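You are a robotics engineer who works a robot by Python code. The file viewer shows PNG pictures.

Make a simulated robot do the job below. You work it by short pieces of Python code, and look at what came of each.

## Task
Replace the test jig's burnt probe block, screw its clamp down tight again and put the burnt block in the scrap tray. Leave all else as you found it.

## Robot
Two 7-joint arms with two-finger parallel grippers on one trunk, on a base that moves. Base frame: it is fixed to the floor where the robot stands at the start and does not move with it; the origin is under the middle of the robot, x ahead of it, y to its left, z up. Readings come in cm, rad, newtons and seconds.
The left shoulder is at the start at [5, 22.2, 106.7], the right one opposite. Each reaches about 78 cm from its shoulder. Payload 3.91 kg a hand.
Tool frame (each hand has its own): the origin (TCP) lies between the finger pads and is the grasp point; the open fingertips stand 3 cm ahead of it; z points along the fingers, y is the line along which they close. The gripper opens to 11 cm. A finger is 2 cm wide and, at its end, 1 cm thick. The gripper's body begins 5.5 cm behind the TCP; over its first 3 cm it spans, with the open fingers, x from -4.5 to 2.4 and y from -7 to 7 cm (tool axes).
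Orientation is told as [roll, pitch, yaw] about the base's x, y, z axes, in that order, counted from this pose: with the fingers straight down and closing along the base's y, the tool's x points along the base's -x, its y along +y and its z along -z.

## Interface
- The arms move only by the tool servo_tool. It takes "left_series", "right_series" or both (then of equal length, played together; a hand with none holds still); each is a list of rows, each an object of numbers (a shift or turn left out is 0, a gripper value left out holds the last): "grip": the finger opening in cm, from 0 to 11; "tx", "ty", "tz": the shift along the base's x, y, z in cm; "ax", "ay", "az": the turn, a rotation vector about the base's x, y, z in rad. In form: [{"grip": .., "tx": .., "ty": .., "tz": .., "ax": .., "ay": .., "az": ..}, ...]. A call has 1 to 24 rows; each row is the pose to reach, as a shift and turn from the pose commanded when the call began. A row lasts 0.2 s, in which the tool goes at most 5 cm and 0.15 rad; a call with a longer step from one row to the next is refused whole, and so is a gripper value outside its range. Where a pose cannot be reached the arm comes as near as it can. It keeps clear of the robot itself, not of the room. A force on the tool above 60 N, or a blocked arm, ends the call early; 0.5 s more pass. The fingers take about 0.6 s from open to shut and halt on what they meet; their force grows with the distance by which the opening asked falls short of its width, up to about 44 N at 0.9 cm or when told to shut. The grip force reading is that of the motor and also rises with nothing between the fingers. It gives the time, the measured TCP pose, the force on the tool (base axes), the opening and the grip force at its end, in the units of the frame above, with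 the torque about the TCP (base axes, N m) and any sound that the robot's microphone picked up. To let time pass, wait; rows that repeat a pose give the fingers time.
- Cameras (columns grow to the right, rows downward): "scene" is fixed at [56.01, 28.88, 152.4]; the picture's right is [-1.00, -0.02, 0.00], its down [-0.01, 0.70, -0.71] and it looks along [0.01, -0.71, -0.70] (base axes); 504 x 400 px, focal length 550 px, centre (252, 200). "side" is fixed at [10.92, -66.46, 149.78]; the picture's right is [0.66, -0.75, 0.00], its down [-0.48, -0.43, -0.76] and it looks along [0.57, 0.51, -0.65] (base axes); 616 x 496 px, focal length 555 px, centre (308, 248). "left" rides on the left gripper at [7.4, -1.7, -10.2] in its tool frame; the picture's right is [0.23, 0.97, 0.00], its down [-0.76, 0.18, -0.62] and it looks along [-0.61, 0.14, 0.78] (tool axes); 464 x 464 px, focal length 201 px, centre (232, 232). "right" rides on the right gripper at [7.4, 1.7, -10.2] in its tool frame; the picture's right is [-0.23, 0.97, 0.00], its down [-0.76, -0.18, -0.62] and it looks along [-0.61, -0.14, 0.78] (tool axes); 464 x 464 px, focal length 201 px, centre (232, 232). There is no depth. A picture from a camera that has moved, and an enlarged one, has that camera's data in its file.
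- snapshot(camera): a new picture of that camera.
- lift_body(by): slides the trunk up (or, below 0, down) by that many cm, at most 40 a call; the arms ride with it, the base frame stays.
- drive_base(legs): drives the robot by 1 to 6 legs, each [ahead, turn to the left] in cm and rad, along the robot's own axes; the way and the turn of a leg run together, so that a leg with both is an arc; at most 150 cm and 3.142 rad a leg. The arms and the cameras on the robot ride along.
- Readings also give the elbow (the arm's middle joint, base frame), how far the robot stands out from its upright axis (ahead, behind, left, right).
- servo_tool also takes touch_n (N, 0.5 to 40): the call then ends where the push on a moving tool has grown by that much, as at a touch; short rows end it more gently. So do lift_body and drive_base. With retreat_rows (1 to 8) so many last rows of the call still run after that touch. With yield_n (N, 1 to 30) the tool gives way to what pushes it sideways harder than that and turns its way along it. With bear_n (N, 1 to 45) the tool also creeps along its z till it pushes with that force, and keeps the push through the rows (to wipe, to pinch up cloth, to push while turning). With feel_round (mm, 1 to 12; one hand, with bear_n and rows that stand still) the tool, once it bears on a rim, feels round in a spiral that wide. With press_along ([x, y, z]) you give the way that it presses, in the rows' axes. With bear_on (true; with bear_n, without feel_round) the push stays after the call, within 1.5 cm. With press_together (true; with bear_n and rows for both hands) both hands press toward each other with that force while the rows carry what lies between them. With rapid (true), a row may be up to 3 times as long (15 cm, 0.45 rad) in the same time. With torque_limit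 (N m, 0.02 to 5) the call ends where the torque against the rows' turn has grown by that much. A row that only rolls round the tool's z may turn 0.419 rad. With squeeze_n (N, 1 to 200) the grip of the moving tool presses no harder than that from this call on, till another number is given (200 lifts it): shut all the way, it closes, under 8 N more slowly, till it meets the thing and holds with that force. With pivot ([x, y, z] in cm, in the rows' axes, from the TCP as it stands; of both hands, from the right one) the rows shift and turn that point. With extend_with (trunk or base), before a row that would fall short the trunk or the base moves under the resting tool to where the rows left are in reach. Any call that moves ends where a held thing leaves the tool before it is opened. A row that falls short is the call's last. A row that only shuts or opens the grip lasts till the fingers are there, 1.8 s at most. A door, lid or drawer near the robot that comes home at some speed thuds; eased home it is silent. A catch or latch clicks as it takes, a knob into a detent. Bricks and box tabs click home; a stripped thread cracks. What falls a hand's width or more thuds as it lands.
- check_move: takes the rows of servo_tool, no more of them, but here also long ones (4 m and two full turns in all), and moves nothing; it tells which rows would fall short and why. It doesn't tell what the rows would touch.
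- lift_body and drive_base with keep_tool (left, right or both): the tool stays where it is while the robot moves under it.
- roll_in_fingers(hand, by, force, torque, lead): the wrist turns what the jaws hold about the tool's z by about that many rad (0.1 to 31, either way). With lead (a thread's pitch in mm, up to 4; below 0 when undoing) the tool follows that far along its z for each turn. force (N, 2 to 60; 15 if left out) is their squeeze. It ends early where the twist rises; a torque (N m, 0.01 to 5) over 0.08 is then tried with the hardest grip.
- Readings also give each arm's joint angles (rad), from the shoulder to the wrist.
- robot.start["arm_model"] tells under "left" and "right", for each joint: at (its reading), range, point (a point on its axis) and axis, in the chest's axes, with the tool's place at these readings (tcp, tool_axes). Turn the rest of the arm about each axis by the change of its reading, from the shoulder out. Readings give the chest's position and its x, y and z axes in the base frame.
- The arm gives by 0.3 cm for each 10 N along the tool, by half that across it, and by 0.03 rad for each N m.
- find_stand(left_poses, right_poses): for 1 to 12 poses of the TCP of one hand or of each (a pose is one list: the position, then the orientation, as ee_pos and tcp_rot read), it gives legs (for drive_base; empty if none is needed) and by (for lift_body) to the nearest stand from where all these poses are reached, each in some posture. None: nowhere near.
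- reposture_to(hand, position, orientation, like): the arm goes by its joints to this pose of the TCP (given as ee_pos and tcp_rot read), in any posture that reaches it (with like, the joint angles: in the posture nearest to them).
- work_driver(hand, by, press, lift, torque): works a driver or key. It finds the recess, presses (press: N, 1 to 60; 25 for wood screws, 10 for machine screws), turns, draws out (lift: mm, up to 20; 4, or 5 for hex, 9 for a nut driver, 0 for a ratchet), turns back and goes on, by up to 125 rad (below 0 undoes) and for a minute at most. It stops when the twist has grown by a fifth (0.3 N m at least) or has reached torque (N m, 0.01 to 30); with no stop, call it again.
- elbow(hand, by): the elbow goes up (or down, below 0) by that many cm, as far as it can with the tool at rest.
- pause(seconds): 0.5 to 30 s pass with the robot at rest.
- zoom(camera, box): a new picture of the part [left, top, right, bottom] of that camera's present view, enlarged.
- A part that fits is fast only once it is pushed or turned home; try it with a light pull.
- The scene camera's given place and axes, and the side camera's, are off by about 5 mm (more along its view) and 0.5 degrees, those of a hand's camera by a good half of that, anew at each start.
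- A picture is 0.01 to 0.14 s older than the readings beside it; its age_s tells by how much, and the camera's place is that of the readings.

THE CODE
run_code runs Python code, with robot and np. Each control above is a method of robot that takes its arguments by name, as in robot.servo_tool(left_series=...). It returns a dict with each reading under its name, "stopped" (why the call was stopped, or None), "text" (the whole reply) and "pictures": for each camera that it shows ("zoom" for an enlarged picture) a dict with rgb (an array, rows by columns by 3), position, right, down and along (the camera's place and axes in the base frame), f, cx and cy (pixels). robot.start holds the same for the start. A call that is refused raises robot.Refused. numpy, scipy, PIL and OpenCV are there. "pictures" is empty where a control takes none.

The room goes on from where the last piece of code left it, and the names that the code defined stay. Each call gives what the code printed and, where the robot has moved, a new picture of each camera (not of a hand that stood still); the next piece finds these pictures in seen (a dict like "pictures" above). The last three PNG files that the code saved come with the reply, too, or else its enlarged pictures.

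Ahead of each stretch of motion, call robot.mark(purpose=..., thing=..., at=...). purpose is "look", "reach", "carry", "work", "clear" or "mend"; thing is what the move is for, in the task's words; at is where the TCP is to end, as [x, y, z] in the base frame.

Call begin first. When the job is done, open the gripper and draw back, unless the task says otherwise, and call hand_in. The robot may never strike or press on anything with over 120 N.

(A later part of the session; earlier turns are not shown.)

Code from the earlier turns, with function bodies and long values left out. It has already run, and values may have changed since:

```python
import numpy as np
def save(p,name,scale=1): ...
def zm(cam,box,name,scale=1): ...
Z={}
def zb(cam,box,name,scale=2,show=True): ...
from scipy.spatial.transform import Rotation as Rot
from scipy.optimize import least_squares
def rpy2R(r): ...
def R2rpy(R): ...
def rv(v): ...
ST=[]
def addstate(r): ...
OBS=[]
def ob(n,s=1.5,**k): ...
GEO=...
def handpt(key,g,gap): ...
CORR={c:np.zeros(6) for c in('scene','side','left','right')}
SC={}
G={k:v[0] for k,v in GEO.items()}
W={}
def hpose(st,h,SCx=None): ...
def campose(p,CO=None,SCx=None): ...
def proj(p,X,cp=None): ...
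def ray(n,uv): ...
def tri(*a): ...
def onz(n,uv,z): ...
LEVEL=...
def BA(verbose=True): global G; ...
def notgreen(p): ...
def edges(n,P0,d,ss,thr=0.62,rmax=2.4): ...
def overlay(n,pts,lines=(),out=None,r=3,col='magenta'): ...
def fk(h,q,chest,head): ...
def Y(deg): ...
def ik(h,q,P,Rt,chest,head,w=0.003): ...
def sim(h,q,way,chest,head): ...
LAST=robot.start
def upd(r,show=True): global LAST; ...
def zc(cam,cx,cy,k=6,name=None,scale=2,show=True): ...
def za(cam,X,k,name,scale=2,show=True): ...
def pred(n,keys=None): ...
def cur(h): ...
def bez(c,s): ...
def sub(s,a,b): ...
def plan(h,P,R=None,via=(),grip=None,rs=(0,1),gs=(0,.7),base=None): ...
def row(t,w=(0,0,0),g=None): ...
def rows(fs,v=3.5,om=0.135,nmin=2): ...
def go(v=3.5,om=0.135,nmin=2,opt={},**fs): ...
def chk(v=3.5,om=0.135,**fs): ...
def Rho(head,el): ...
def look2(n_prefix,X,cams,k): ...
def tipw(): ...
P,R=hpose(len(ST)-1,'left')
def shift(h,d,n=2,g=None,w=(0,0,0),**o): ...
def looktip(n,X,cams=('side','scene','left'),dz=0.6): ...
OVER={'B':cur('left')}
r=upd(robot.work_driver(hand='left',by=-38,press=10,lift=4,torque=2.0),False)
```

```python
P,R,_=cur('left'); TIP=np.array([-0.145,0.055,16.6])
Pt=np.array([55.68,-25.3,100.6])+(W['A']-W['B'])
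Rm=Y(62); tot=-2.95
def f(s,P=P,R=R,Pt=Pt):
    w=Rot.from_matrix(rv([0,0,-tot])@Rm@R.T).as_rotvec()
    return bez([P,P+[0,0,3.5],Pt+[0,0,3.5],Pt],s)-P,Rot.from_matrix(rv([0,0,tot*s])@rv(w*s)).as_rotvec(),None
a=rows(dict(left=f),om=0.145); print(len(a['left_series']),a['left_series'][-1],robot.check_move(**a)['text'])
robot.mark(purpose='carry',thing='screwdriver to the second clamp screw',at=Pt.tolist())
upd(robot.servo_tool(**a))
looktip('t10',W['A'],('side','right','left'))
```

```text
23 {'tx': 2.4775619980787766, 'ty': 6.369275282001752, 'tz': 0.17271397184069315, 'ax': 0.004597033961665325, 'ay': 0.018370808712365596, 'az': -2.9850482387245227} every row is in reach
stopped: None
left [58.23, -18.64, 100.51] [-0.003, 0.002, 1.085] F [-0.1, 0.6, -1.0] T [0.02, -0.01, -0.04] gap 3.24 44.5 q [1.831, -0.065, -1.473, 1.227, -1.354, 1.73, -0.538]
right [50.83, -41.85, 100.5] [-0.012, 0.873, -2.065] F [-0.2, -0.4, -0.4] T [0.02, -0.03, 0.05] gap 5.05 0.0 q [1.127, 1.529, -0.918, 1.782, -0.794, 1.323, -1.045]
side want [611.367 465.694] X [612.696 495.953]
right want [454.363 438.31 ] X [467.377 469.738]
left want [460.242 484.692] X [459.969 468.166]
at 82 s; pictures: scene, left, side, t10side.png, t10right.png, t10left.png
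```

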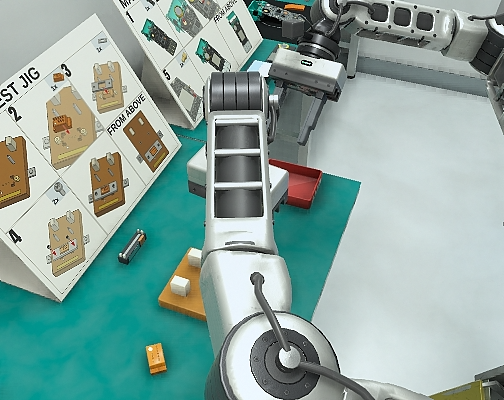

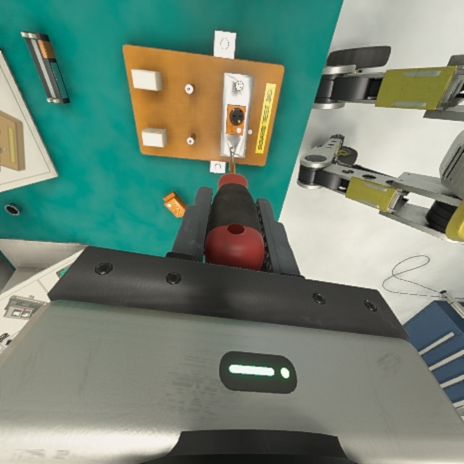

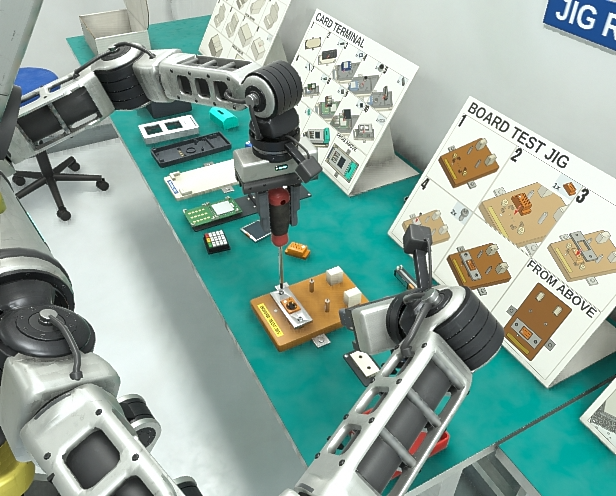

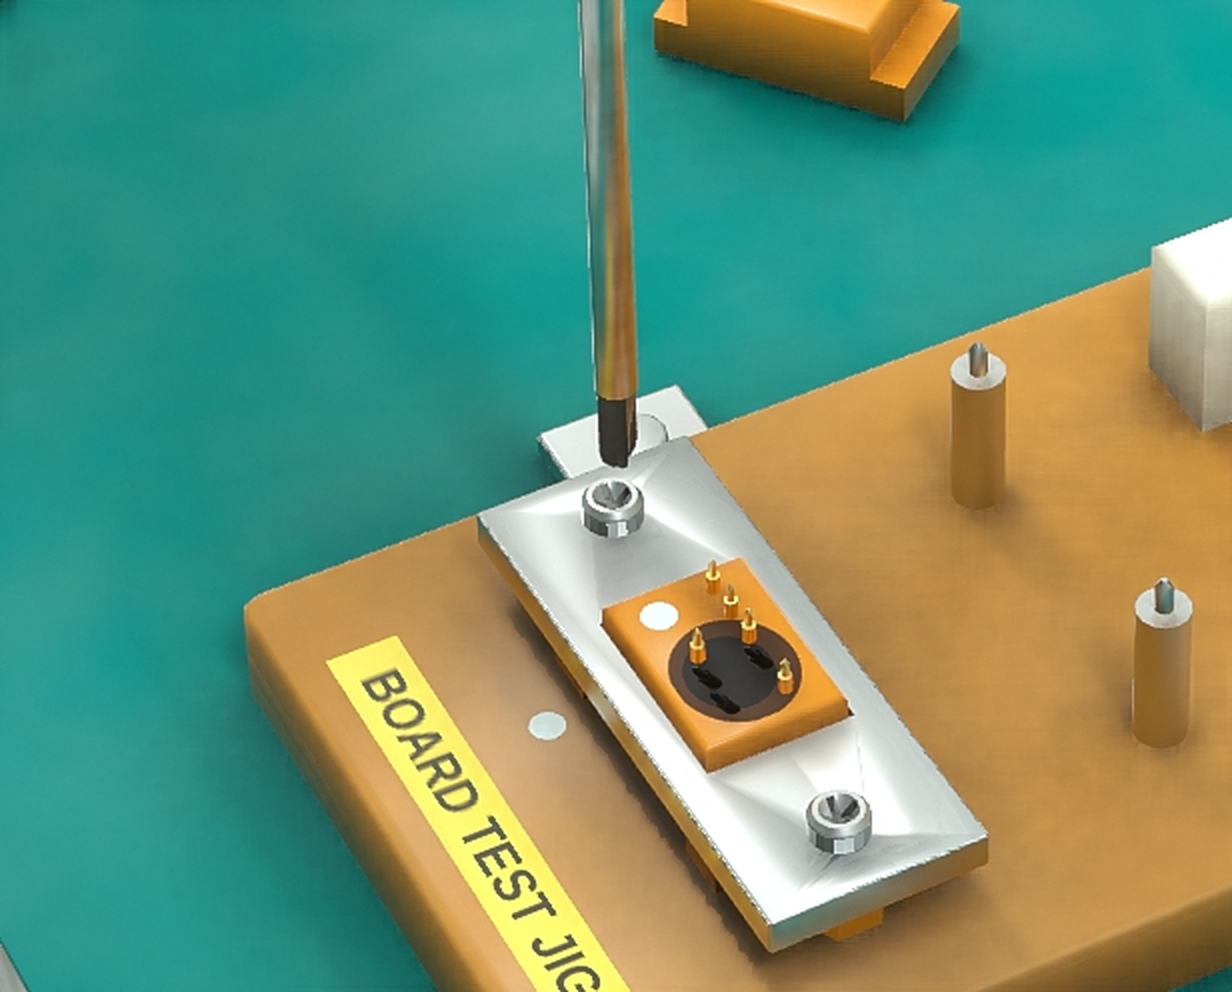

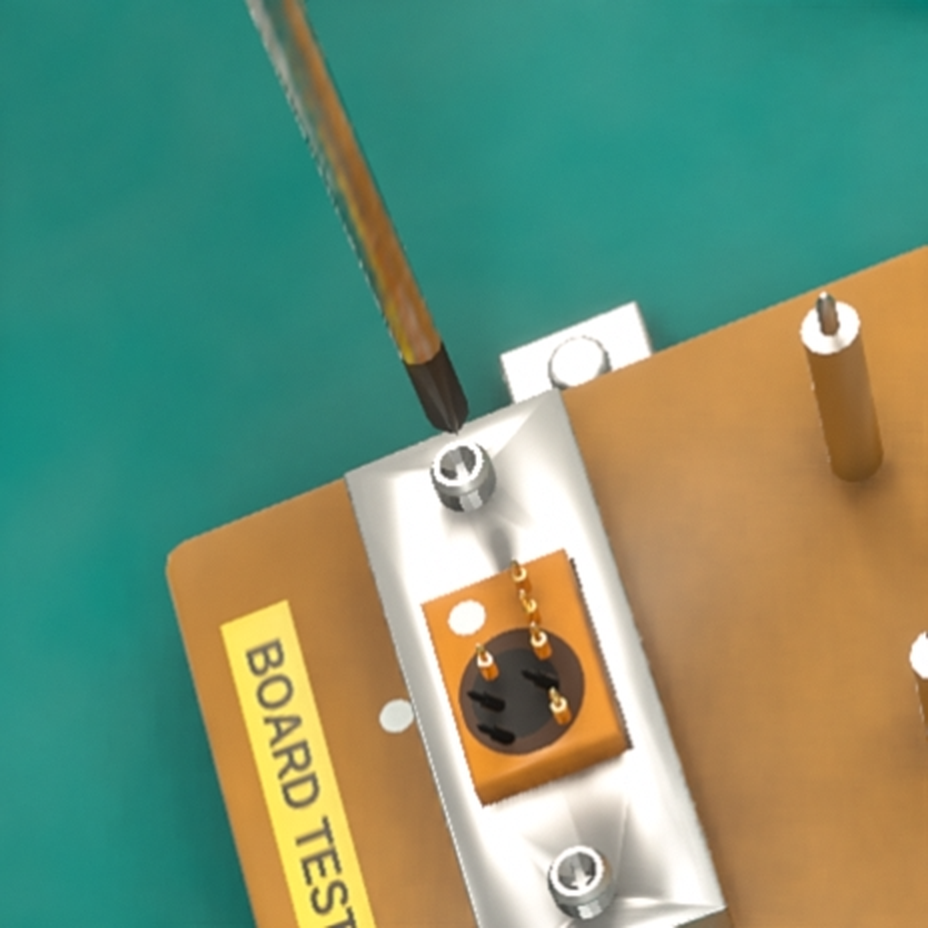

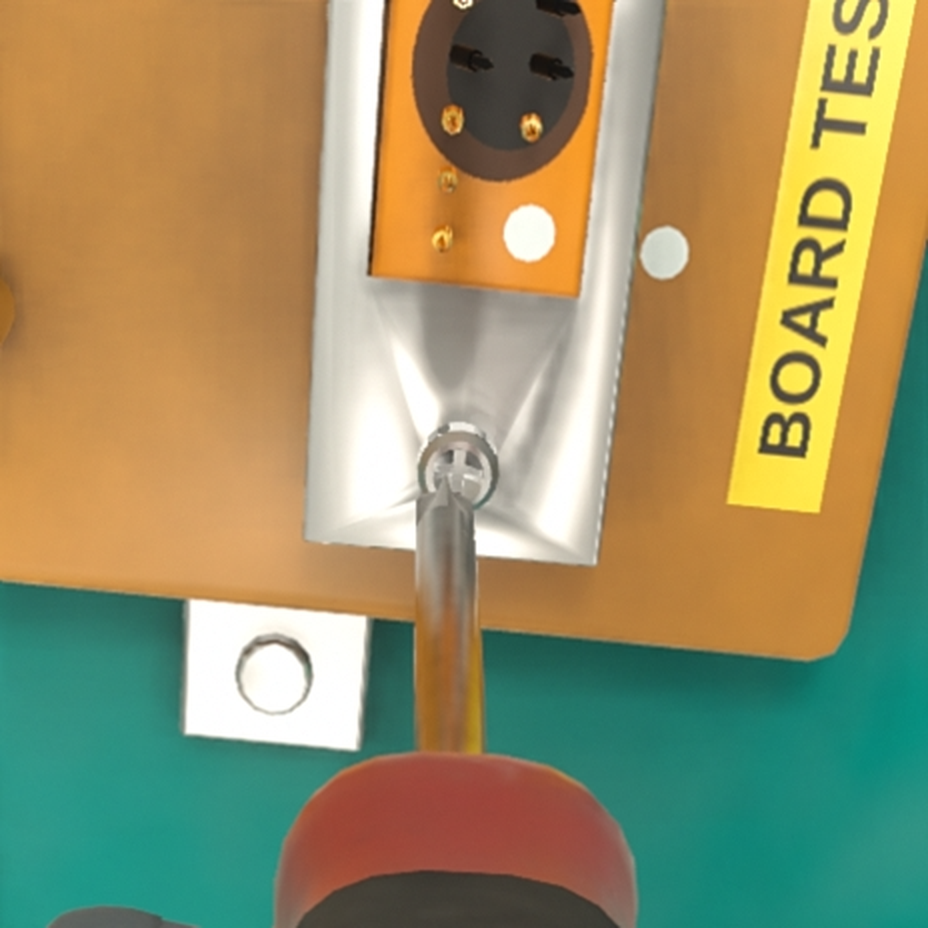

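```python
robot.mark(purpose='work',thing='clamp screw',at=(cur('left')[0]+[-.12,.04,-.3]).tolist())
shift('left',[-.12,.04,-.05],1); OVER['A']=cur('left')
r=upd(robot.work_driver(hand='left',by=-8.5,press=10,lift=4,torque=2.0),False); print(r['text'])
looktip('t11',W['A'],('side','right','left'),0.5)
```

```text
stopped: None
left [58.16, -18.69, 100.43] [-0.003, 0.002, 1.085] F [0.2, -0.4, -0.9] T [0.01, 0.0, 0.02] gap 3.24 44.4 q [1.831, -0.063, -1.473, 1.232, -1.353, 1.728, -0.532]
right [50.84, -41.85, 100.5] [-0.012, 0.873, -2.065] F [-0.7, 0.0, 0.3] T [0.01, 0.02, 0.0] gap 5.05 0.1 q [1.127, 1.529, -0.918, 1.78, -0.794, 1.323, -1.045]
clock: 143.0
left_ee_pos: [58.18, -18.52, 99.97]
left_tcp_rot: [-0.004, 0.015, -0.161]
left_wrist_force: [0.0, 0.6, -1.4]
left_torque: [0.0, -0.01, -0.04]
left_finger_gap: 3.24
left_finger_force: 44.1
left_joint angles: [1.808, -0.059, -1.461, 1.229, -1.365, 1.738, -1.784]
left_elbow: [54.77, 9.6, 113.78]
right_ee_pos: [50.84, -41.85, 100.53]
right_tcp_rot: [-0.012, 0.872, -2.066]
right_wrist_force: [1.0, 0.2, -0.3]
right_torque: [-0.01, -0.02, 0.03]
right_finger_gap: 5.05
right_finger_force: 0.1
right_joint angles: [1.127, 1.529, -0.918, 1.782, -0.794, 1.323, -1.047]
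right_elbow: [15.69, -54.11, 106.33]
trunk travel left (down, up): [-31.0, 17.3]
robot x, y, heading: [18.4, -1.76, -0.199]
stands out: [47.2, 29.3, 29.3, 57.3]
chest position: [18.33, -1.81, 106.64]
chest axes: [[0.9804, -0.1972, 0.0], [0.1972, 0.9804, 0.0], [0.0, 0.0, 1.0]]
turned: -8.465
side want [611.589 470.754] X [612.696 495.953]
right want [454.435 444.097] X [465.271 470.168]
left want [469.144 472.411] X [469.05  458.714]
at 143 s; pictures: scene, left, side, t11side.png, t11right.png, t11left.png
```

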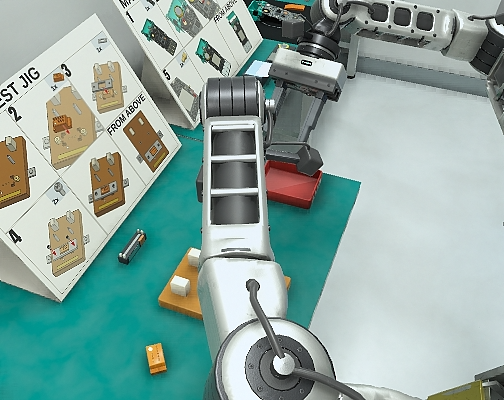

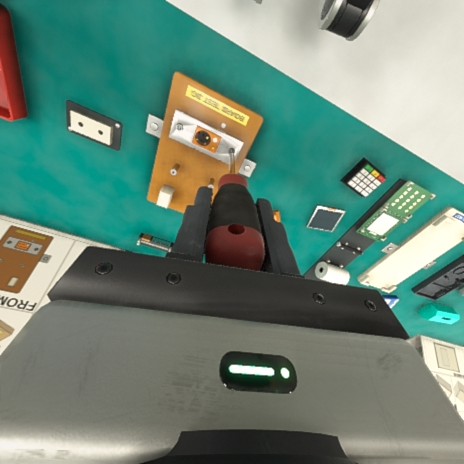

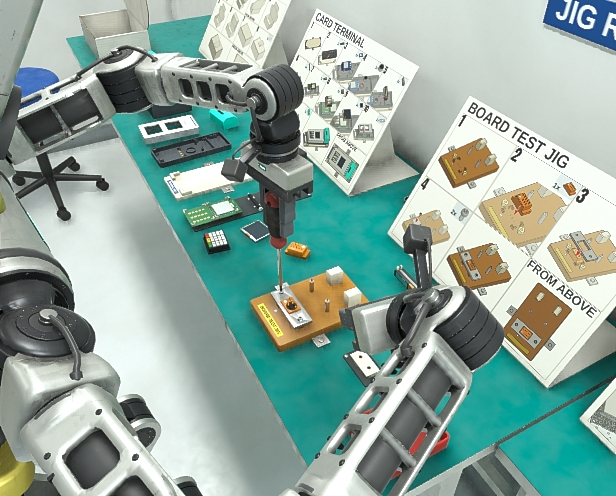

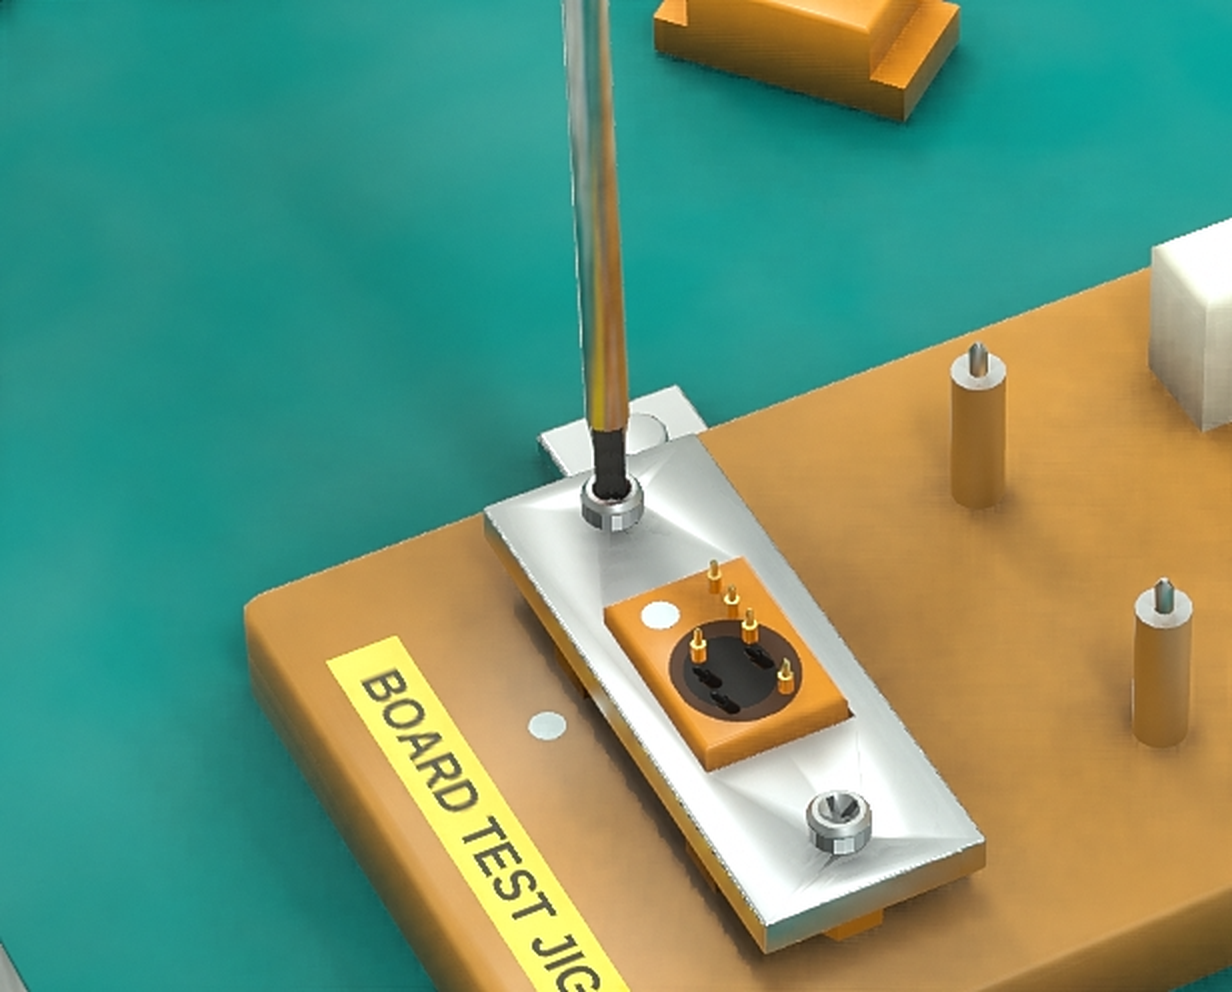

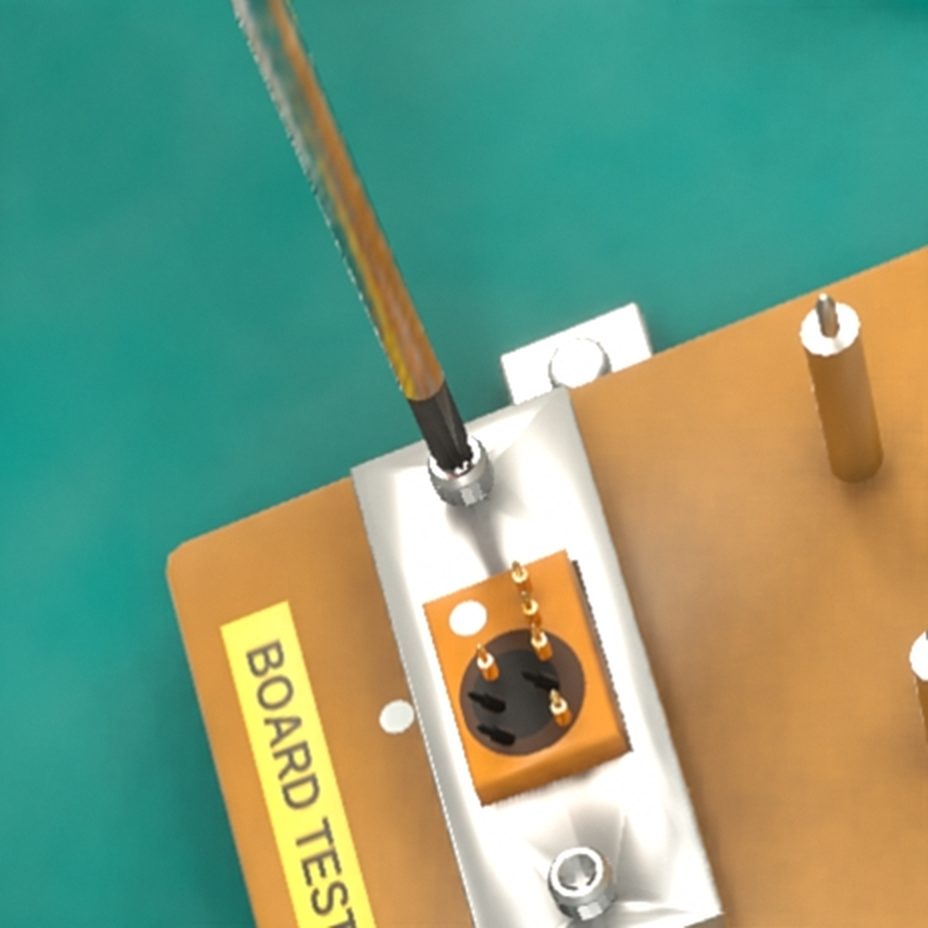

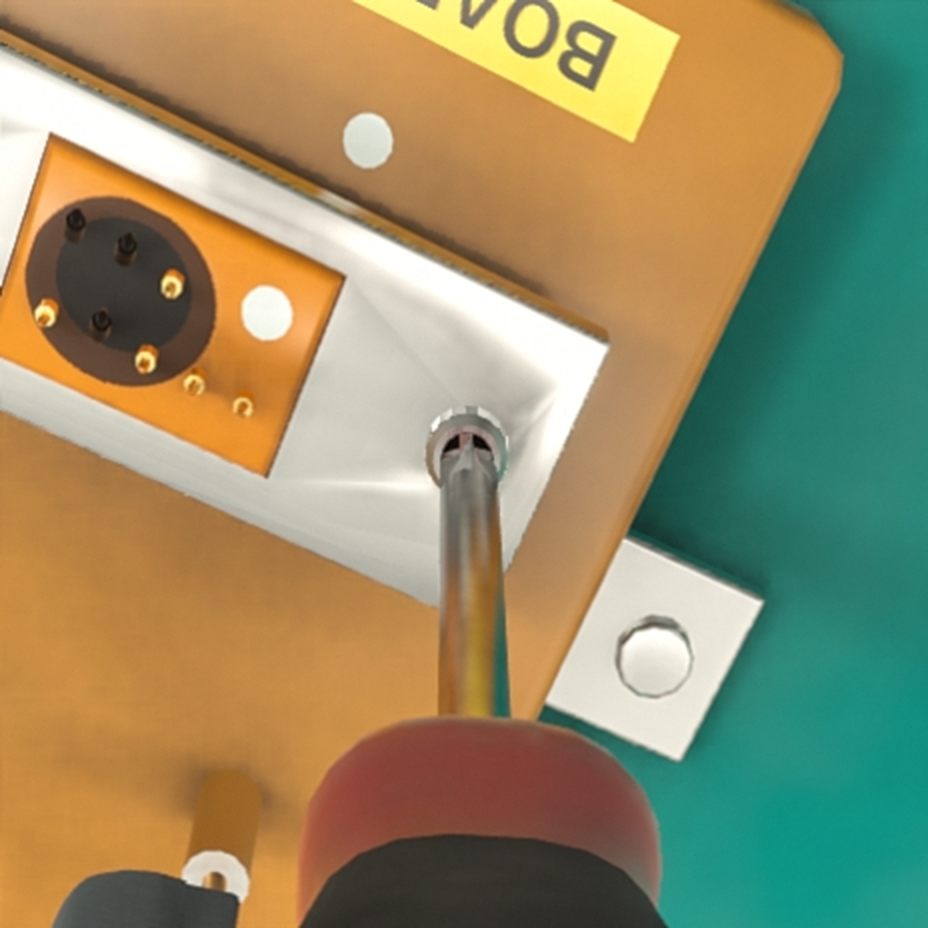

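```python
Pl0=cur('left')[0]; Pr0=cur('right')[0]
Park=np.array([57,16,104.5]); Rs=Y(-250)
Pt=W['B']+[0,0,3.9]
fl=plan('left',Park,Y(62),via=[Pl0+[0,0,9],Pl0+[0,3,5]],rs=(.2,1))
fl2=lambda s:fl(min(1,s*1.25))
fr=plan('right',Pt,Rs,via=[Pr0+[4,8,0],Pt+[0,0,10]],grip=2.0,rs=(0,.95))
a=rows(dict(left=fl2,right=fr),v=4.2,om=.145); t=robot.check_move(**a)['text']; print(len(a['left_series']),t)
for x,y in zip(a['left_series'],a['right_series']): print(np.array(list(x.values())),np.array(list(y.values())))
```

```text
20 every row is in reach
[-0.     0.008  0.731  0.    -0.     0.   ] [ 0.266  0.543 -0.005  0.002  0.026 -0.051  4.952]
[-0.001  0.08   2.017  0.    -0.     0.   ] [ 0.771  1.633 -0.046  0.005  0.077 -0.152  4.755]
[-0.004  0.312  3.314  0.    -0.     0.   ] [ 1.35   2.997 -0.156  0.009  0.141 -0.278  4.509]
[-0.014  0.753  4.299  0.    -0.     0.04 ] [ 1.875  4.353 -0.337  0.012  0.206 -0.404  4.263]
[-0.031  1.455  5.007  0.001 -0.001  0.15 ] [ 2.348  5.691 -0.592  0.016  0.27  -0.53   4.017]
[-0.058  2.473  5.473  0.002 -0.003  0.259] [ 2.771  7.    -0.925  0.02   0.334 -0.657  3.771]
[-0.099  3.86   5.732  0.003 -0.004  0.369] [ 3.148  8.27  -1.339  0.024  0.399 -0.783  3.525]
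[-0.155  5.67   5.819  0.004 -0.005  0.479] [ 3.479  9.49  -1.839  0.028  0.463 -0.909  3.279]
[-0.229  7.958  5.768  0.005 -0.006  0.588] [ 3.769 10.651 -2.428  0.032  0.527 -1.035  3.033]
[-0.323 10.776  5.614  0.006 -0.007  0.698] [ 4.018 11.743 -3.11   0.036  0.592 -1.162  2.787]
[-0.44  14.179  5.393  0.007 -0.008  0.808] [ 4.23  12.754 -3.889  0.04   0.656 -1.288  2.541]
[-0.58  18.162  5.142  0.008 -0.009  0.916] [ 4.405 13.664 -4.756  0.043  0.719 -1.413  2.298]
[-0.728 22.26   4.92   0.009 -0.01   1.012] [ 4.534 14.39  -5.611  0.047  0.776 -1.523  2.083]
[-0.877 26.359  4.743  0.01  -0.011  1.097] [ 4.628 14.962 -6.437  0.05   0.826 -1.621  2.   ]
[-1.029 30.461  4.613  0.01  -0.012  1.174] [ 4.698 15.419 -7.24   0.052  0.871 -1.709  2.   ]
[-1.18  34.52   4.53   0.011 -0.012  1.243] [ 4.752 15.785 -8.028  0.055  0.912 -1.791  2.   ]
[-1.18  34.52   4.53   0.011 -0.012  1.243] [ 4.814 16.245 -9.346  0.059  0.976 -1.917  2.   ]
[-1.18  34.52   4.53   0.011 -0.012  1.243] [  4.853  16.564 -10.785   0.063   1.041  -2.043   2.   ]
[-1.18  34.52   4.53   0.011 -0.012  1.243] [  4.868  16.697 -11.863   0.065   1.082  -2.125   2.   ]
[-1.18  34.52   4.53   0.011 -0.012  1.243] [  4.874  16.754 -13.23    0.065   1.082  -2.125   2.   ]
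at 143 s; pictures: scene, side
```

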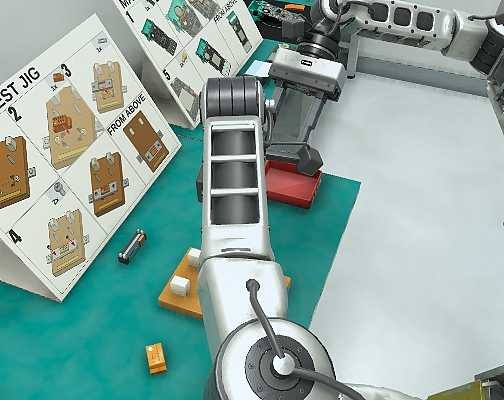

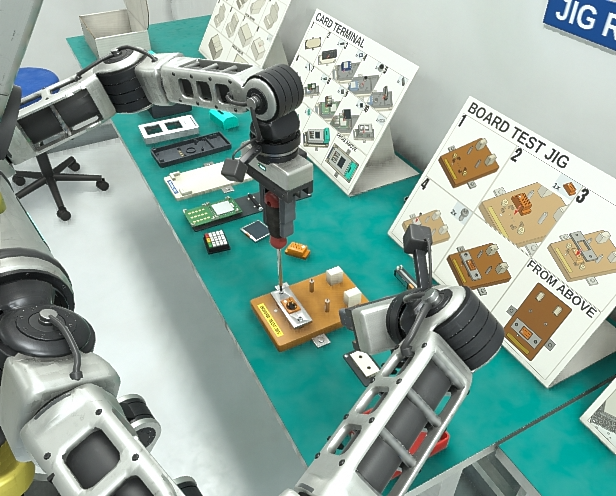

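```python
robot.mark(purpose='reach',thing='clamp screw',at=Pt.tolist())
upd(robot.servo_tool(**a))
def lookr(n,X,cams=('scene','side','right'),k=4):
    for c in cams:
        za(c,X,6 if c!='right' else k,n+c)
    pred(n+'right')
lookr('u12',W['B'])
```

```text
stopped: None
left [57.05, 15.86, 104.47] [0.004, -0.006, 1.082] F [0.0, -0.2, -1.0] T [0.0, -0.01, -0.01] gap 3.24 43.9 q [2.096, 1.072, -1.578, 2.037, -1.131, 1.861, -0.831]
right [55.71, -25.18, 87.16] [0.003, 0.004, 1.917] F [-0.8, -0.2, 0.3] T [0.02, -0.01, 0.0] gap 2.06 0.1 q [1.351, 0.731, -1.318, 1.909, -1.691, 1.728, 2.175]
u12right {'A': (198, 921), 'B': (462, 461), 'cl_mf': (352, 280), 'cl_mn': (656, 431), 'cl_pf': (47, 904), 'dotj': (432, 777), 'doto': (320, 799), 'lab_mf': (744, 473), 'lab_mn': (827, 514), 'tabp': (2, 903), 'tip6': (858, 306), 'tip7': (453, 548)}
at 147 s; pictures: scene, right, left, side, u12scene.png, u12side.png, u12right.png
```

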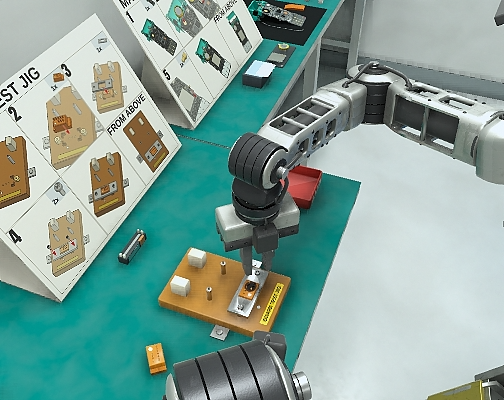

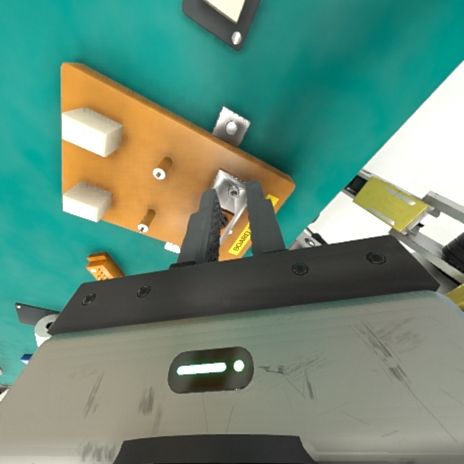

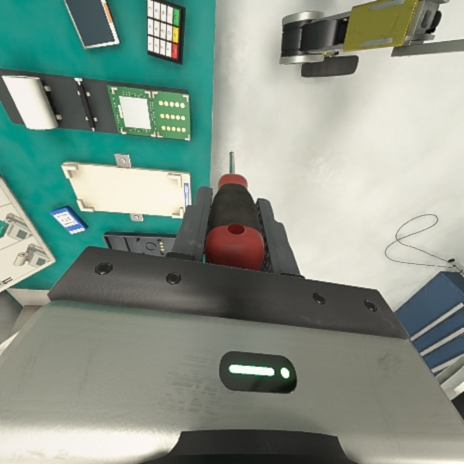

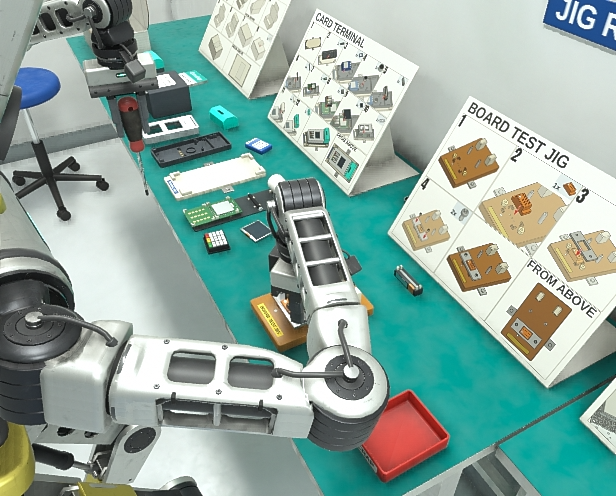

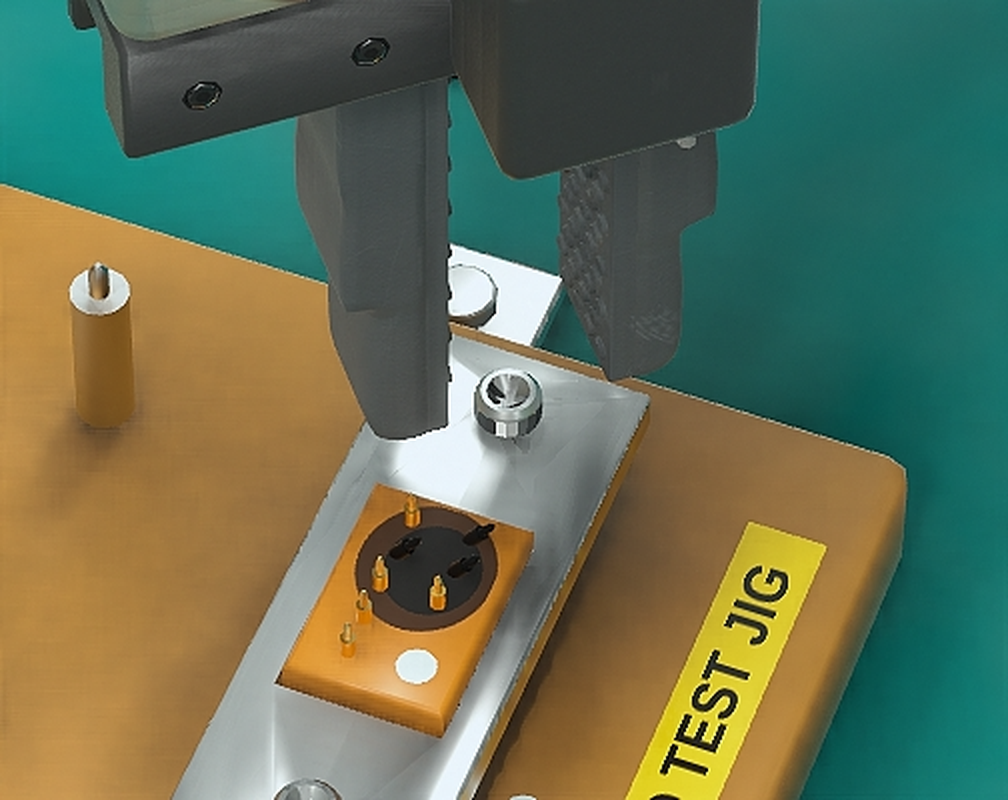

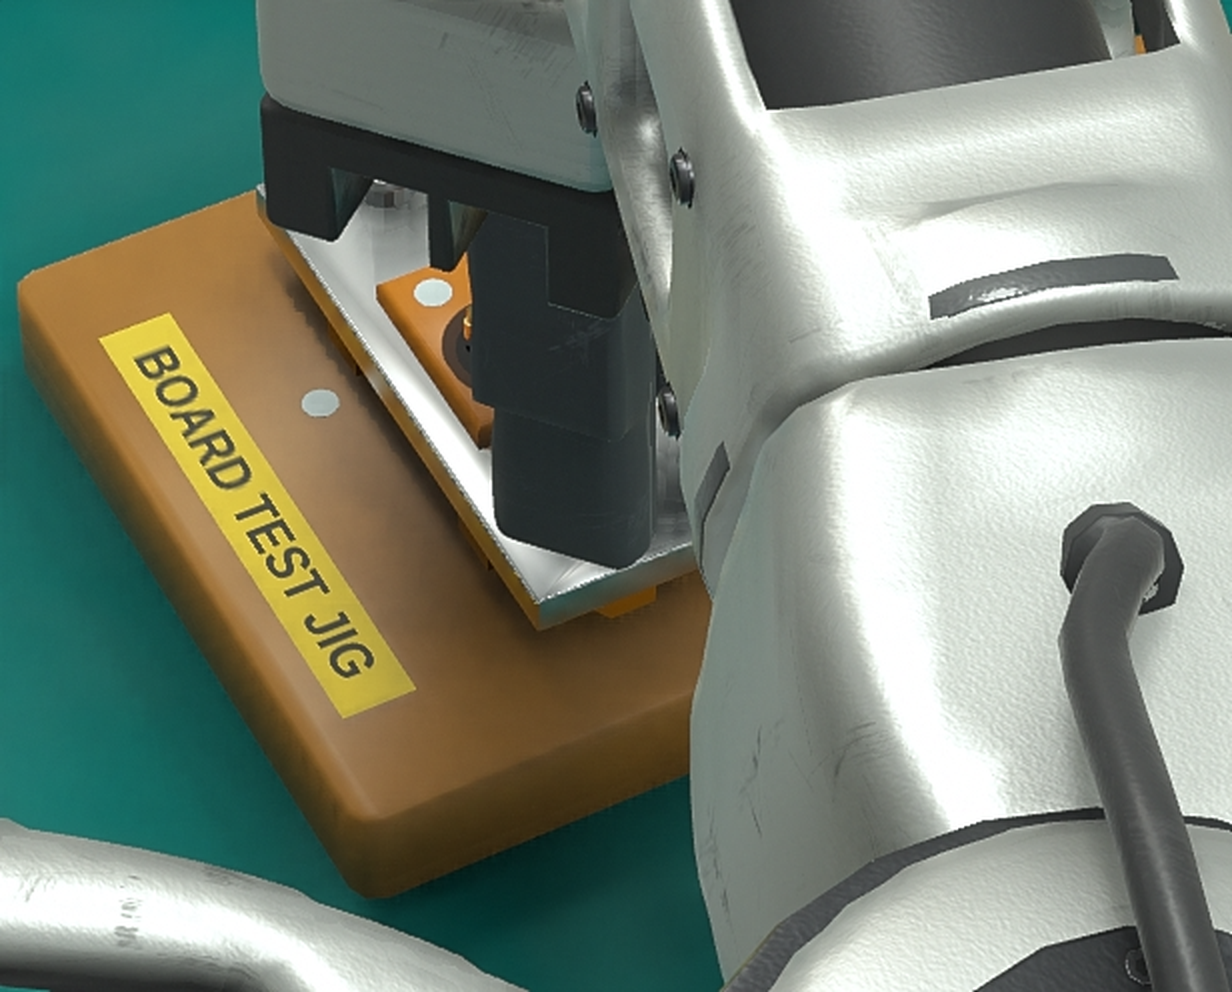

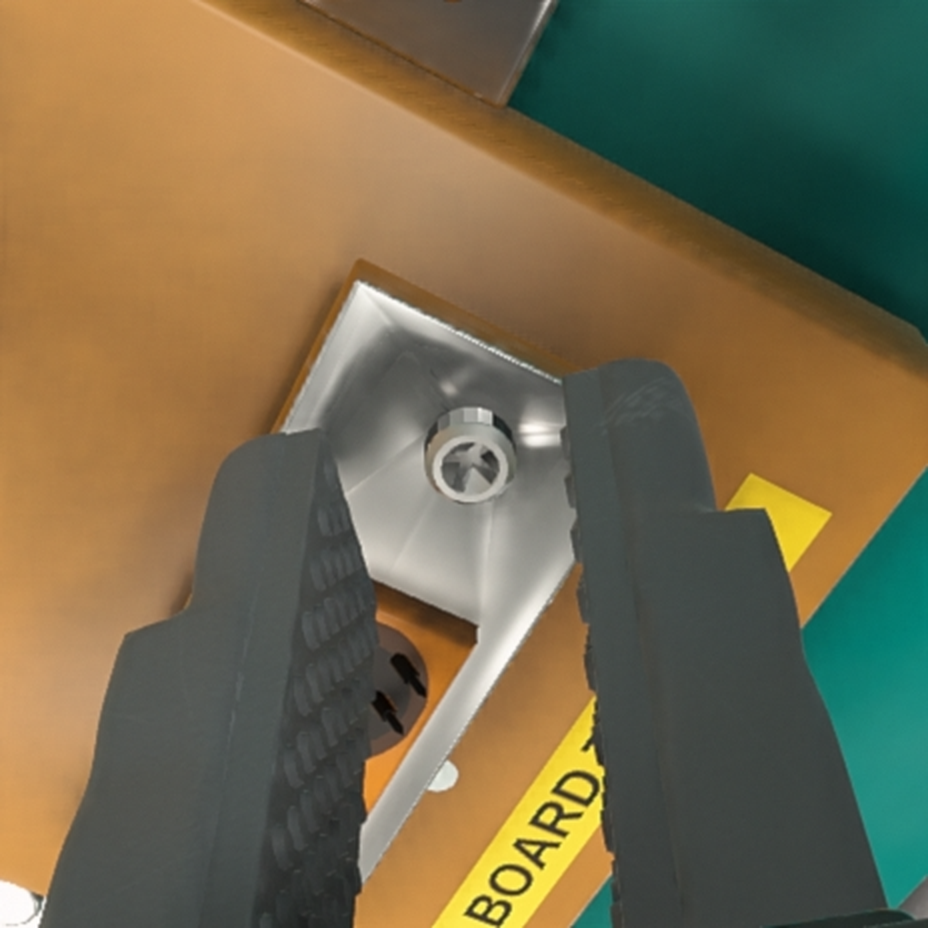

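```python
zc('right',190,150,3,'u12b'); pred('u12b')
```

```text
u12b {'B': (723, 722), 'cl_mf': (640, 587), 'cl_mn': (868, 699), 'pinm': (274, 611), 'tabm': (709, 337), 'tip7': (716, 788)}
at 147 s; pictures: u12b.png
```

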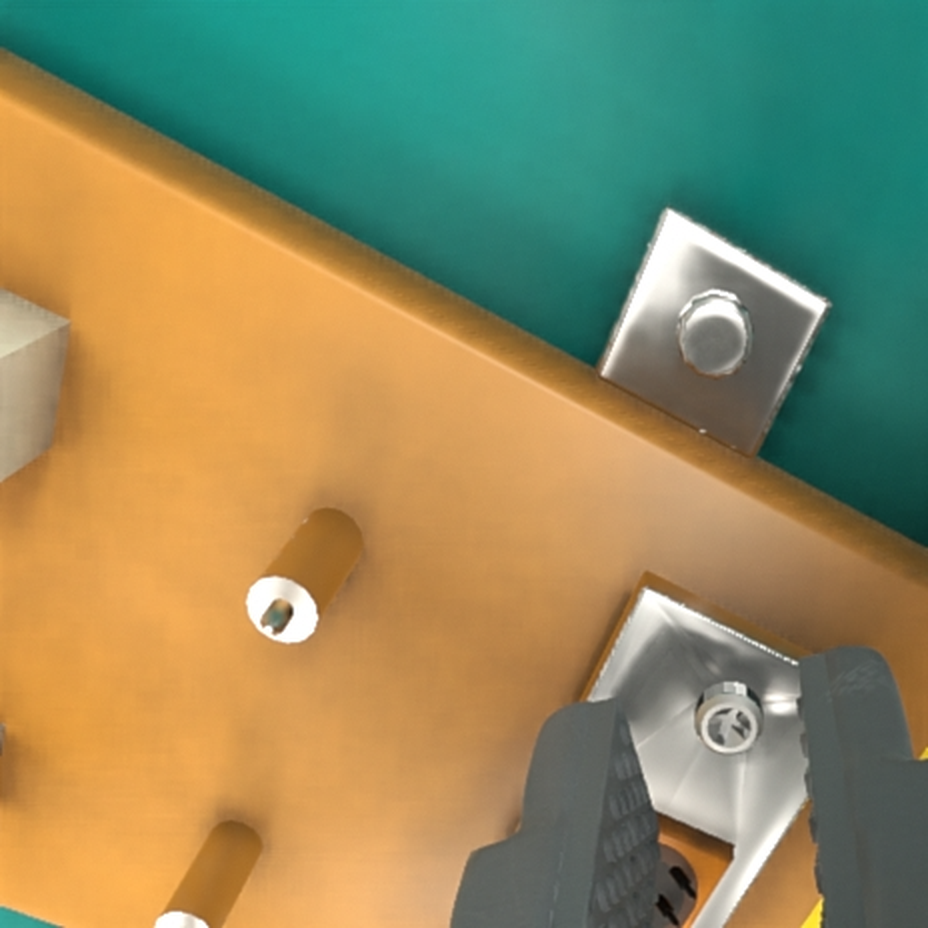

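```python
from scipy.sparse import lil_matrix
def BA(verbose=(),full=False):
    global G
    keys=sorted({k for _,k,_,_ in OBS if not k.startswith('H_')})
    keys=[k for k in keys if sum(1 for o in OBS if o[1]==k)>1]
    for k in keys:
        if k not in W: W[k]=tri(*[(n,uv) for n,kk,uv,_ in OBS if kk==k])[0]
    obs=[o for o in OBS if o[1] in keys or o[1].startswith('H_')]
    sk=sorted({(Z[n]['st'],Z[n]['cam']) for n,_,_,_ in obs if Z[n]['cam'] in('left','right')}|{(Z[n]['st'],k.split('_')[1]) for n,k,_,_ in obs if k.startswith('H_')})
    cams=list(CORR); gk=list(GEO)
    x0=np.concatenate([CORR[c] for c in cams]+[SC.get(s,np.zeros(6)) for s in sk]+[[G[k] for k in gk]]+[W[k] for k in keys])
    def un(x):
        i=0;CO={};S={}
        for c in cams: CO[c]=x[i:i+6];i+=6
        for s in sk: S[s]=x[i:i+6];i+=6
        g=dict(zip(gk,x[i:i+len(gk)]));i+=len(gk)
        return CO,S,g,dict(zip(keys,x[i:].reshape(-1,3)))
    names=sorted({o[0] for o in obs}); obs=sorted(obs,key=lambda o:o[0]); grp={n:[o for o in obs if o[0]==n] for n in names}
    UV={n:np.array([o[2] for o in grp[n]]) for n in names}; SG={n:np.array([[o[3]] for o in grp[n]]) for n in names}
    def f(x):
        CO,S,g,w=un(x); hp={s:hpose(s[0],s[1],S) for s in sk}; r=[]
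        for n in names:
            X=[];st=Z[n]['st']
            for o in grp[n]:
                k=o[1]
                if k[:2]=='H_':
                    h,t=handpt(k,g,{hh:ST[st][hh][2] for hh in('left','right')}); P,R=hp[(st,h)]; X.append(P+R@t)
                else: X.append(w[k])
            r.append(((proj(Z[n],np.array(X),campose(Z[n],CO,S))-UV[n])/SG[n]).ravel())
        for c in cams: r.append(CO[c]/((1 if c in('scene','side') else .6)*np.array([.4,.4,.8,.007,.007,.007])))
        for s in sk: r.append(S[s]/np.array([.08]*3+[.0015]*3))
        r.append([(g[k]-GEO[k][0])/GEO[k][1] for k in gk])
        for L in LEVEL:
            z=np.array([w[k][2] for k in L]); r.append((z-z.mean())/.01)
        return np.concatenate(r)
    s=least_squares(f,x0,loss='soft_l1',f_scale=2,x_scale='jac',max_nfev=12)
    CO,S,g,w=un(s.x); CORR.update(CO);SC.update(S);G=g;W.update(w)
    rr=s.fun[:2*len(obs)].reshape(-1,2)
    print('rms',np.sqrt((rr**2).mean()).round(2),[(o[0],o[1],(e*o[3]).round(1)) for o,e in zip(obs,rr) if np.abs(e).max()>2.3])
    if full:
        for c in cams: print(c,CORR[c][:3],np.degrees(CORR[c][3:]))
        print({k:round(float(v),3) for k,v in G.items()})
    for k in verbose: print(k,W[k])
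ob('u12right',2,lab_mf=(751,473),lab_mn=(832,514),dotj=(440,777),Bup=(471,470))
ob('u12right',4,H_right_pad_pm=(320,429),H_right_pad_pp=(563,377))
ob('u12b',2,pinm=(282,609),tabm=(715,339))
ob('u12scene',Bup=(509,392),H_right_bo_mm=(202,95),H_right_bi_mm=(370,51)); ob('u12scene',3,H_right_pad_mm=(448,426),H_right_pad_mp=(607,380))
ob('t10side',Bup=(839,810))
BA(['A','B','Bup','cl_mf','H1','H2','dotj','n_bot'],True)
def hp(h='right'): return hpose(len(ST)-1,h)
P,R=hp(); print(P,SC[(len(ST)-1,'right')],'tip centre',P+R@[0,0,G['padz']])
```

```text
rms 0.42 []
scene [0.255 0.397 0.333] [ 0.469  0.026 -0.09 ]
side [-0.045  0.197 -0.391] [ 0.182 -0.043 -0.011]
left [-0.057 -0.068 -0.494] [0.028 0.066 0.287]
right [-0.043  0.292  0.038] [-0.421  0.096 -0.309]
{'padx': 0.958, 'pady': 0.069, 'padz': 2.907, 'fsx': 0.549, 'fsy': 1.608, 'fsz': -4.919, 'bx': 2.33, 'bi': 2.515, 'bo': 4.585, 'bz': -6.489}
A [ 58.145 -18.559  83.4  ]
B [ 55.709 -25.098  83.396]
Bup [ 55.7   -25.096  83.538]
cl_mf [ 56.935 -26.613  82.98 ]
H1 [ 57.436 -36.194  81.163]
H2 [ 56.596 -38.438  81.164]
dotj [ 55.436 -19.783  81.694]
n_bot [68.349 -9.662 80.127]
[ 55.791 -25.198  87.205] [ 0.081 -0.018  0.045 -0.     0.001 -0.   ] tip centre [ 55.785 -25.213  84.298]
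at 147 s; pictures: none, as the robot has not moved
```

```python
d=np.array([-.08,.115,-1.16])
robot.mark(purpose='reach',thing='clamp screw',at=(cur('right')[0]+d).tolist())
upd(robot.servo_tool(right_series=[row([d[0],d[1],-.4],g=1.4),row([d[0],d[1],-.8],g=1.35),row(d,g=1.35),row(d,g=1.35),row(d,g=0)],squeeze_n=15))
print(LAST['text'][-600:])
lookr('u13',W['B'],('scene','right'),6)
```

```text
stopped: None
left [57.05, 15.85, 104.47] [0.004, -0.006, 1.082] F [0.6, -0.7, -1.4] T [0.0, 0.0, 0.0] gap 3.24 43.8 q [2.096, 1.072, -1.578, 2.037, -1.131, 1.861, -0.831]
right [55.62, -25.02, 86.08] [0.0, 0.002, 1.922] F [0.0, -0.6, 0.2] T [-0.04, -0.02, 0.01] gap 0.84 12.5 q [1.326, 0.733, -1.328, 1.916, -1.716, 1.705, 2.173]
: [0.0, 0.002, 1.922]
right_wrist_force: [0.0, -0.6, 0.2]
right_mean force: [-0.73, -1.15, 3.58]
right_torque: [-0.04, -0.02, 0.01]
right_finger_gap: 0.84
right_finger_force: 12.5
right_joint angles: [1.326, 0.733, -1.328, 1.916, -1.716, 1.705, 2.173]
right_elbow: [37.49, -47.05, 101.33]
right joints allow a turn about the tool's z of: [0.873, -5.061]
trunk travel left (down, up): [-31.0, 17.3]
robot x, y, heading: [18.4, -1.76, -0.199]
stands out: [47.3, 29.3, 53.6, 47.1]
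chest position: [18.33, -1.82, 106.59]
chest axes: [[0.9804, -0.1972, 0.0], [0.1972, 0.9804, 0.0001], [0.0, -0.0001, 1.0]]
u13right {'B': (459, 463), 'cl_mf': (282, 174), 'cl_mn': (769, 414), 'lab_mf': (909, 477), 'tip7': (442, 606), 'Bup': (460, 475)}
at 149 s; pictures: scene, right, side, u13scene.png, u13right.png
```

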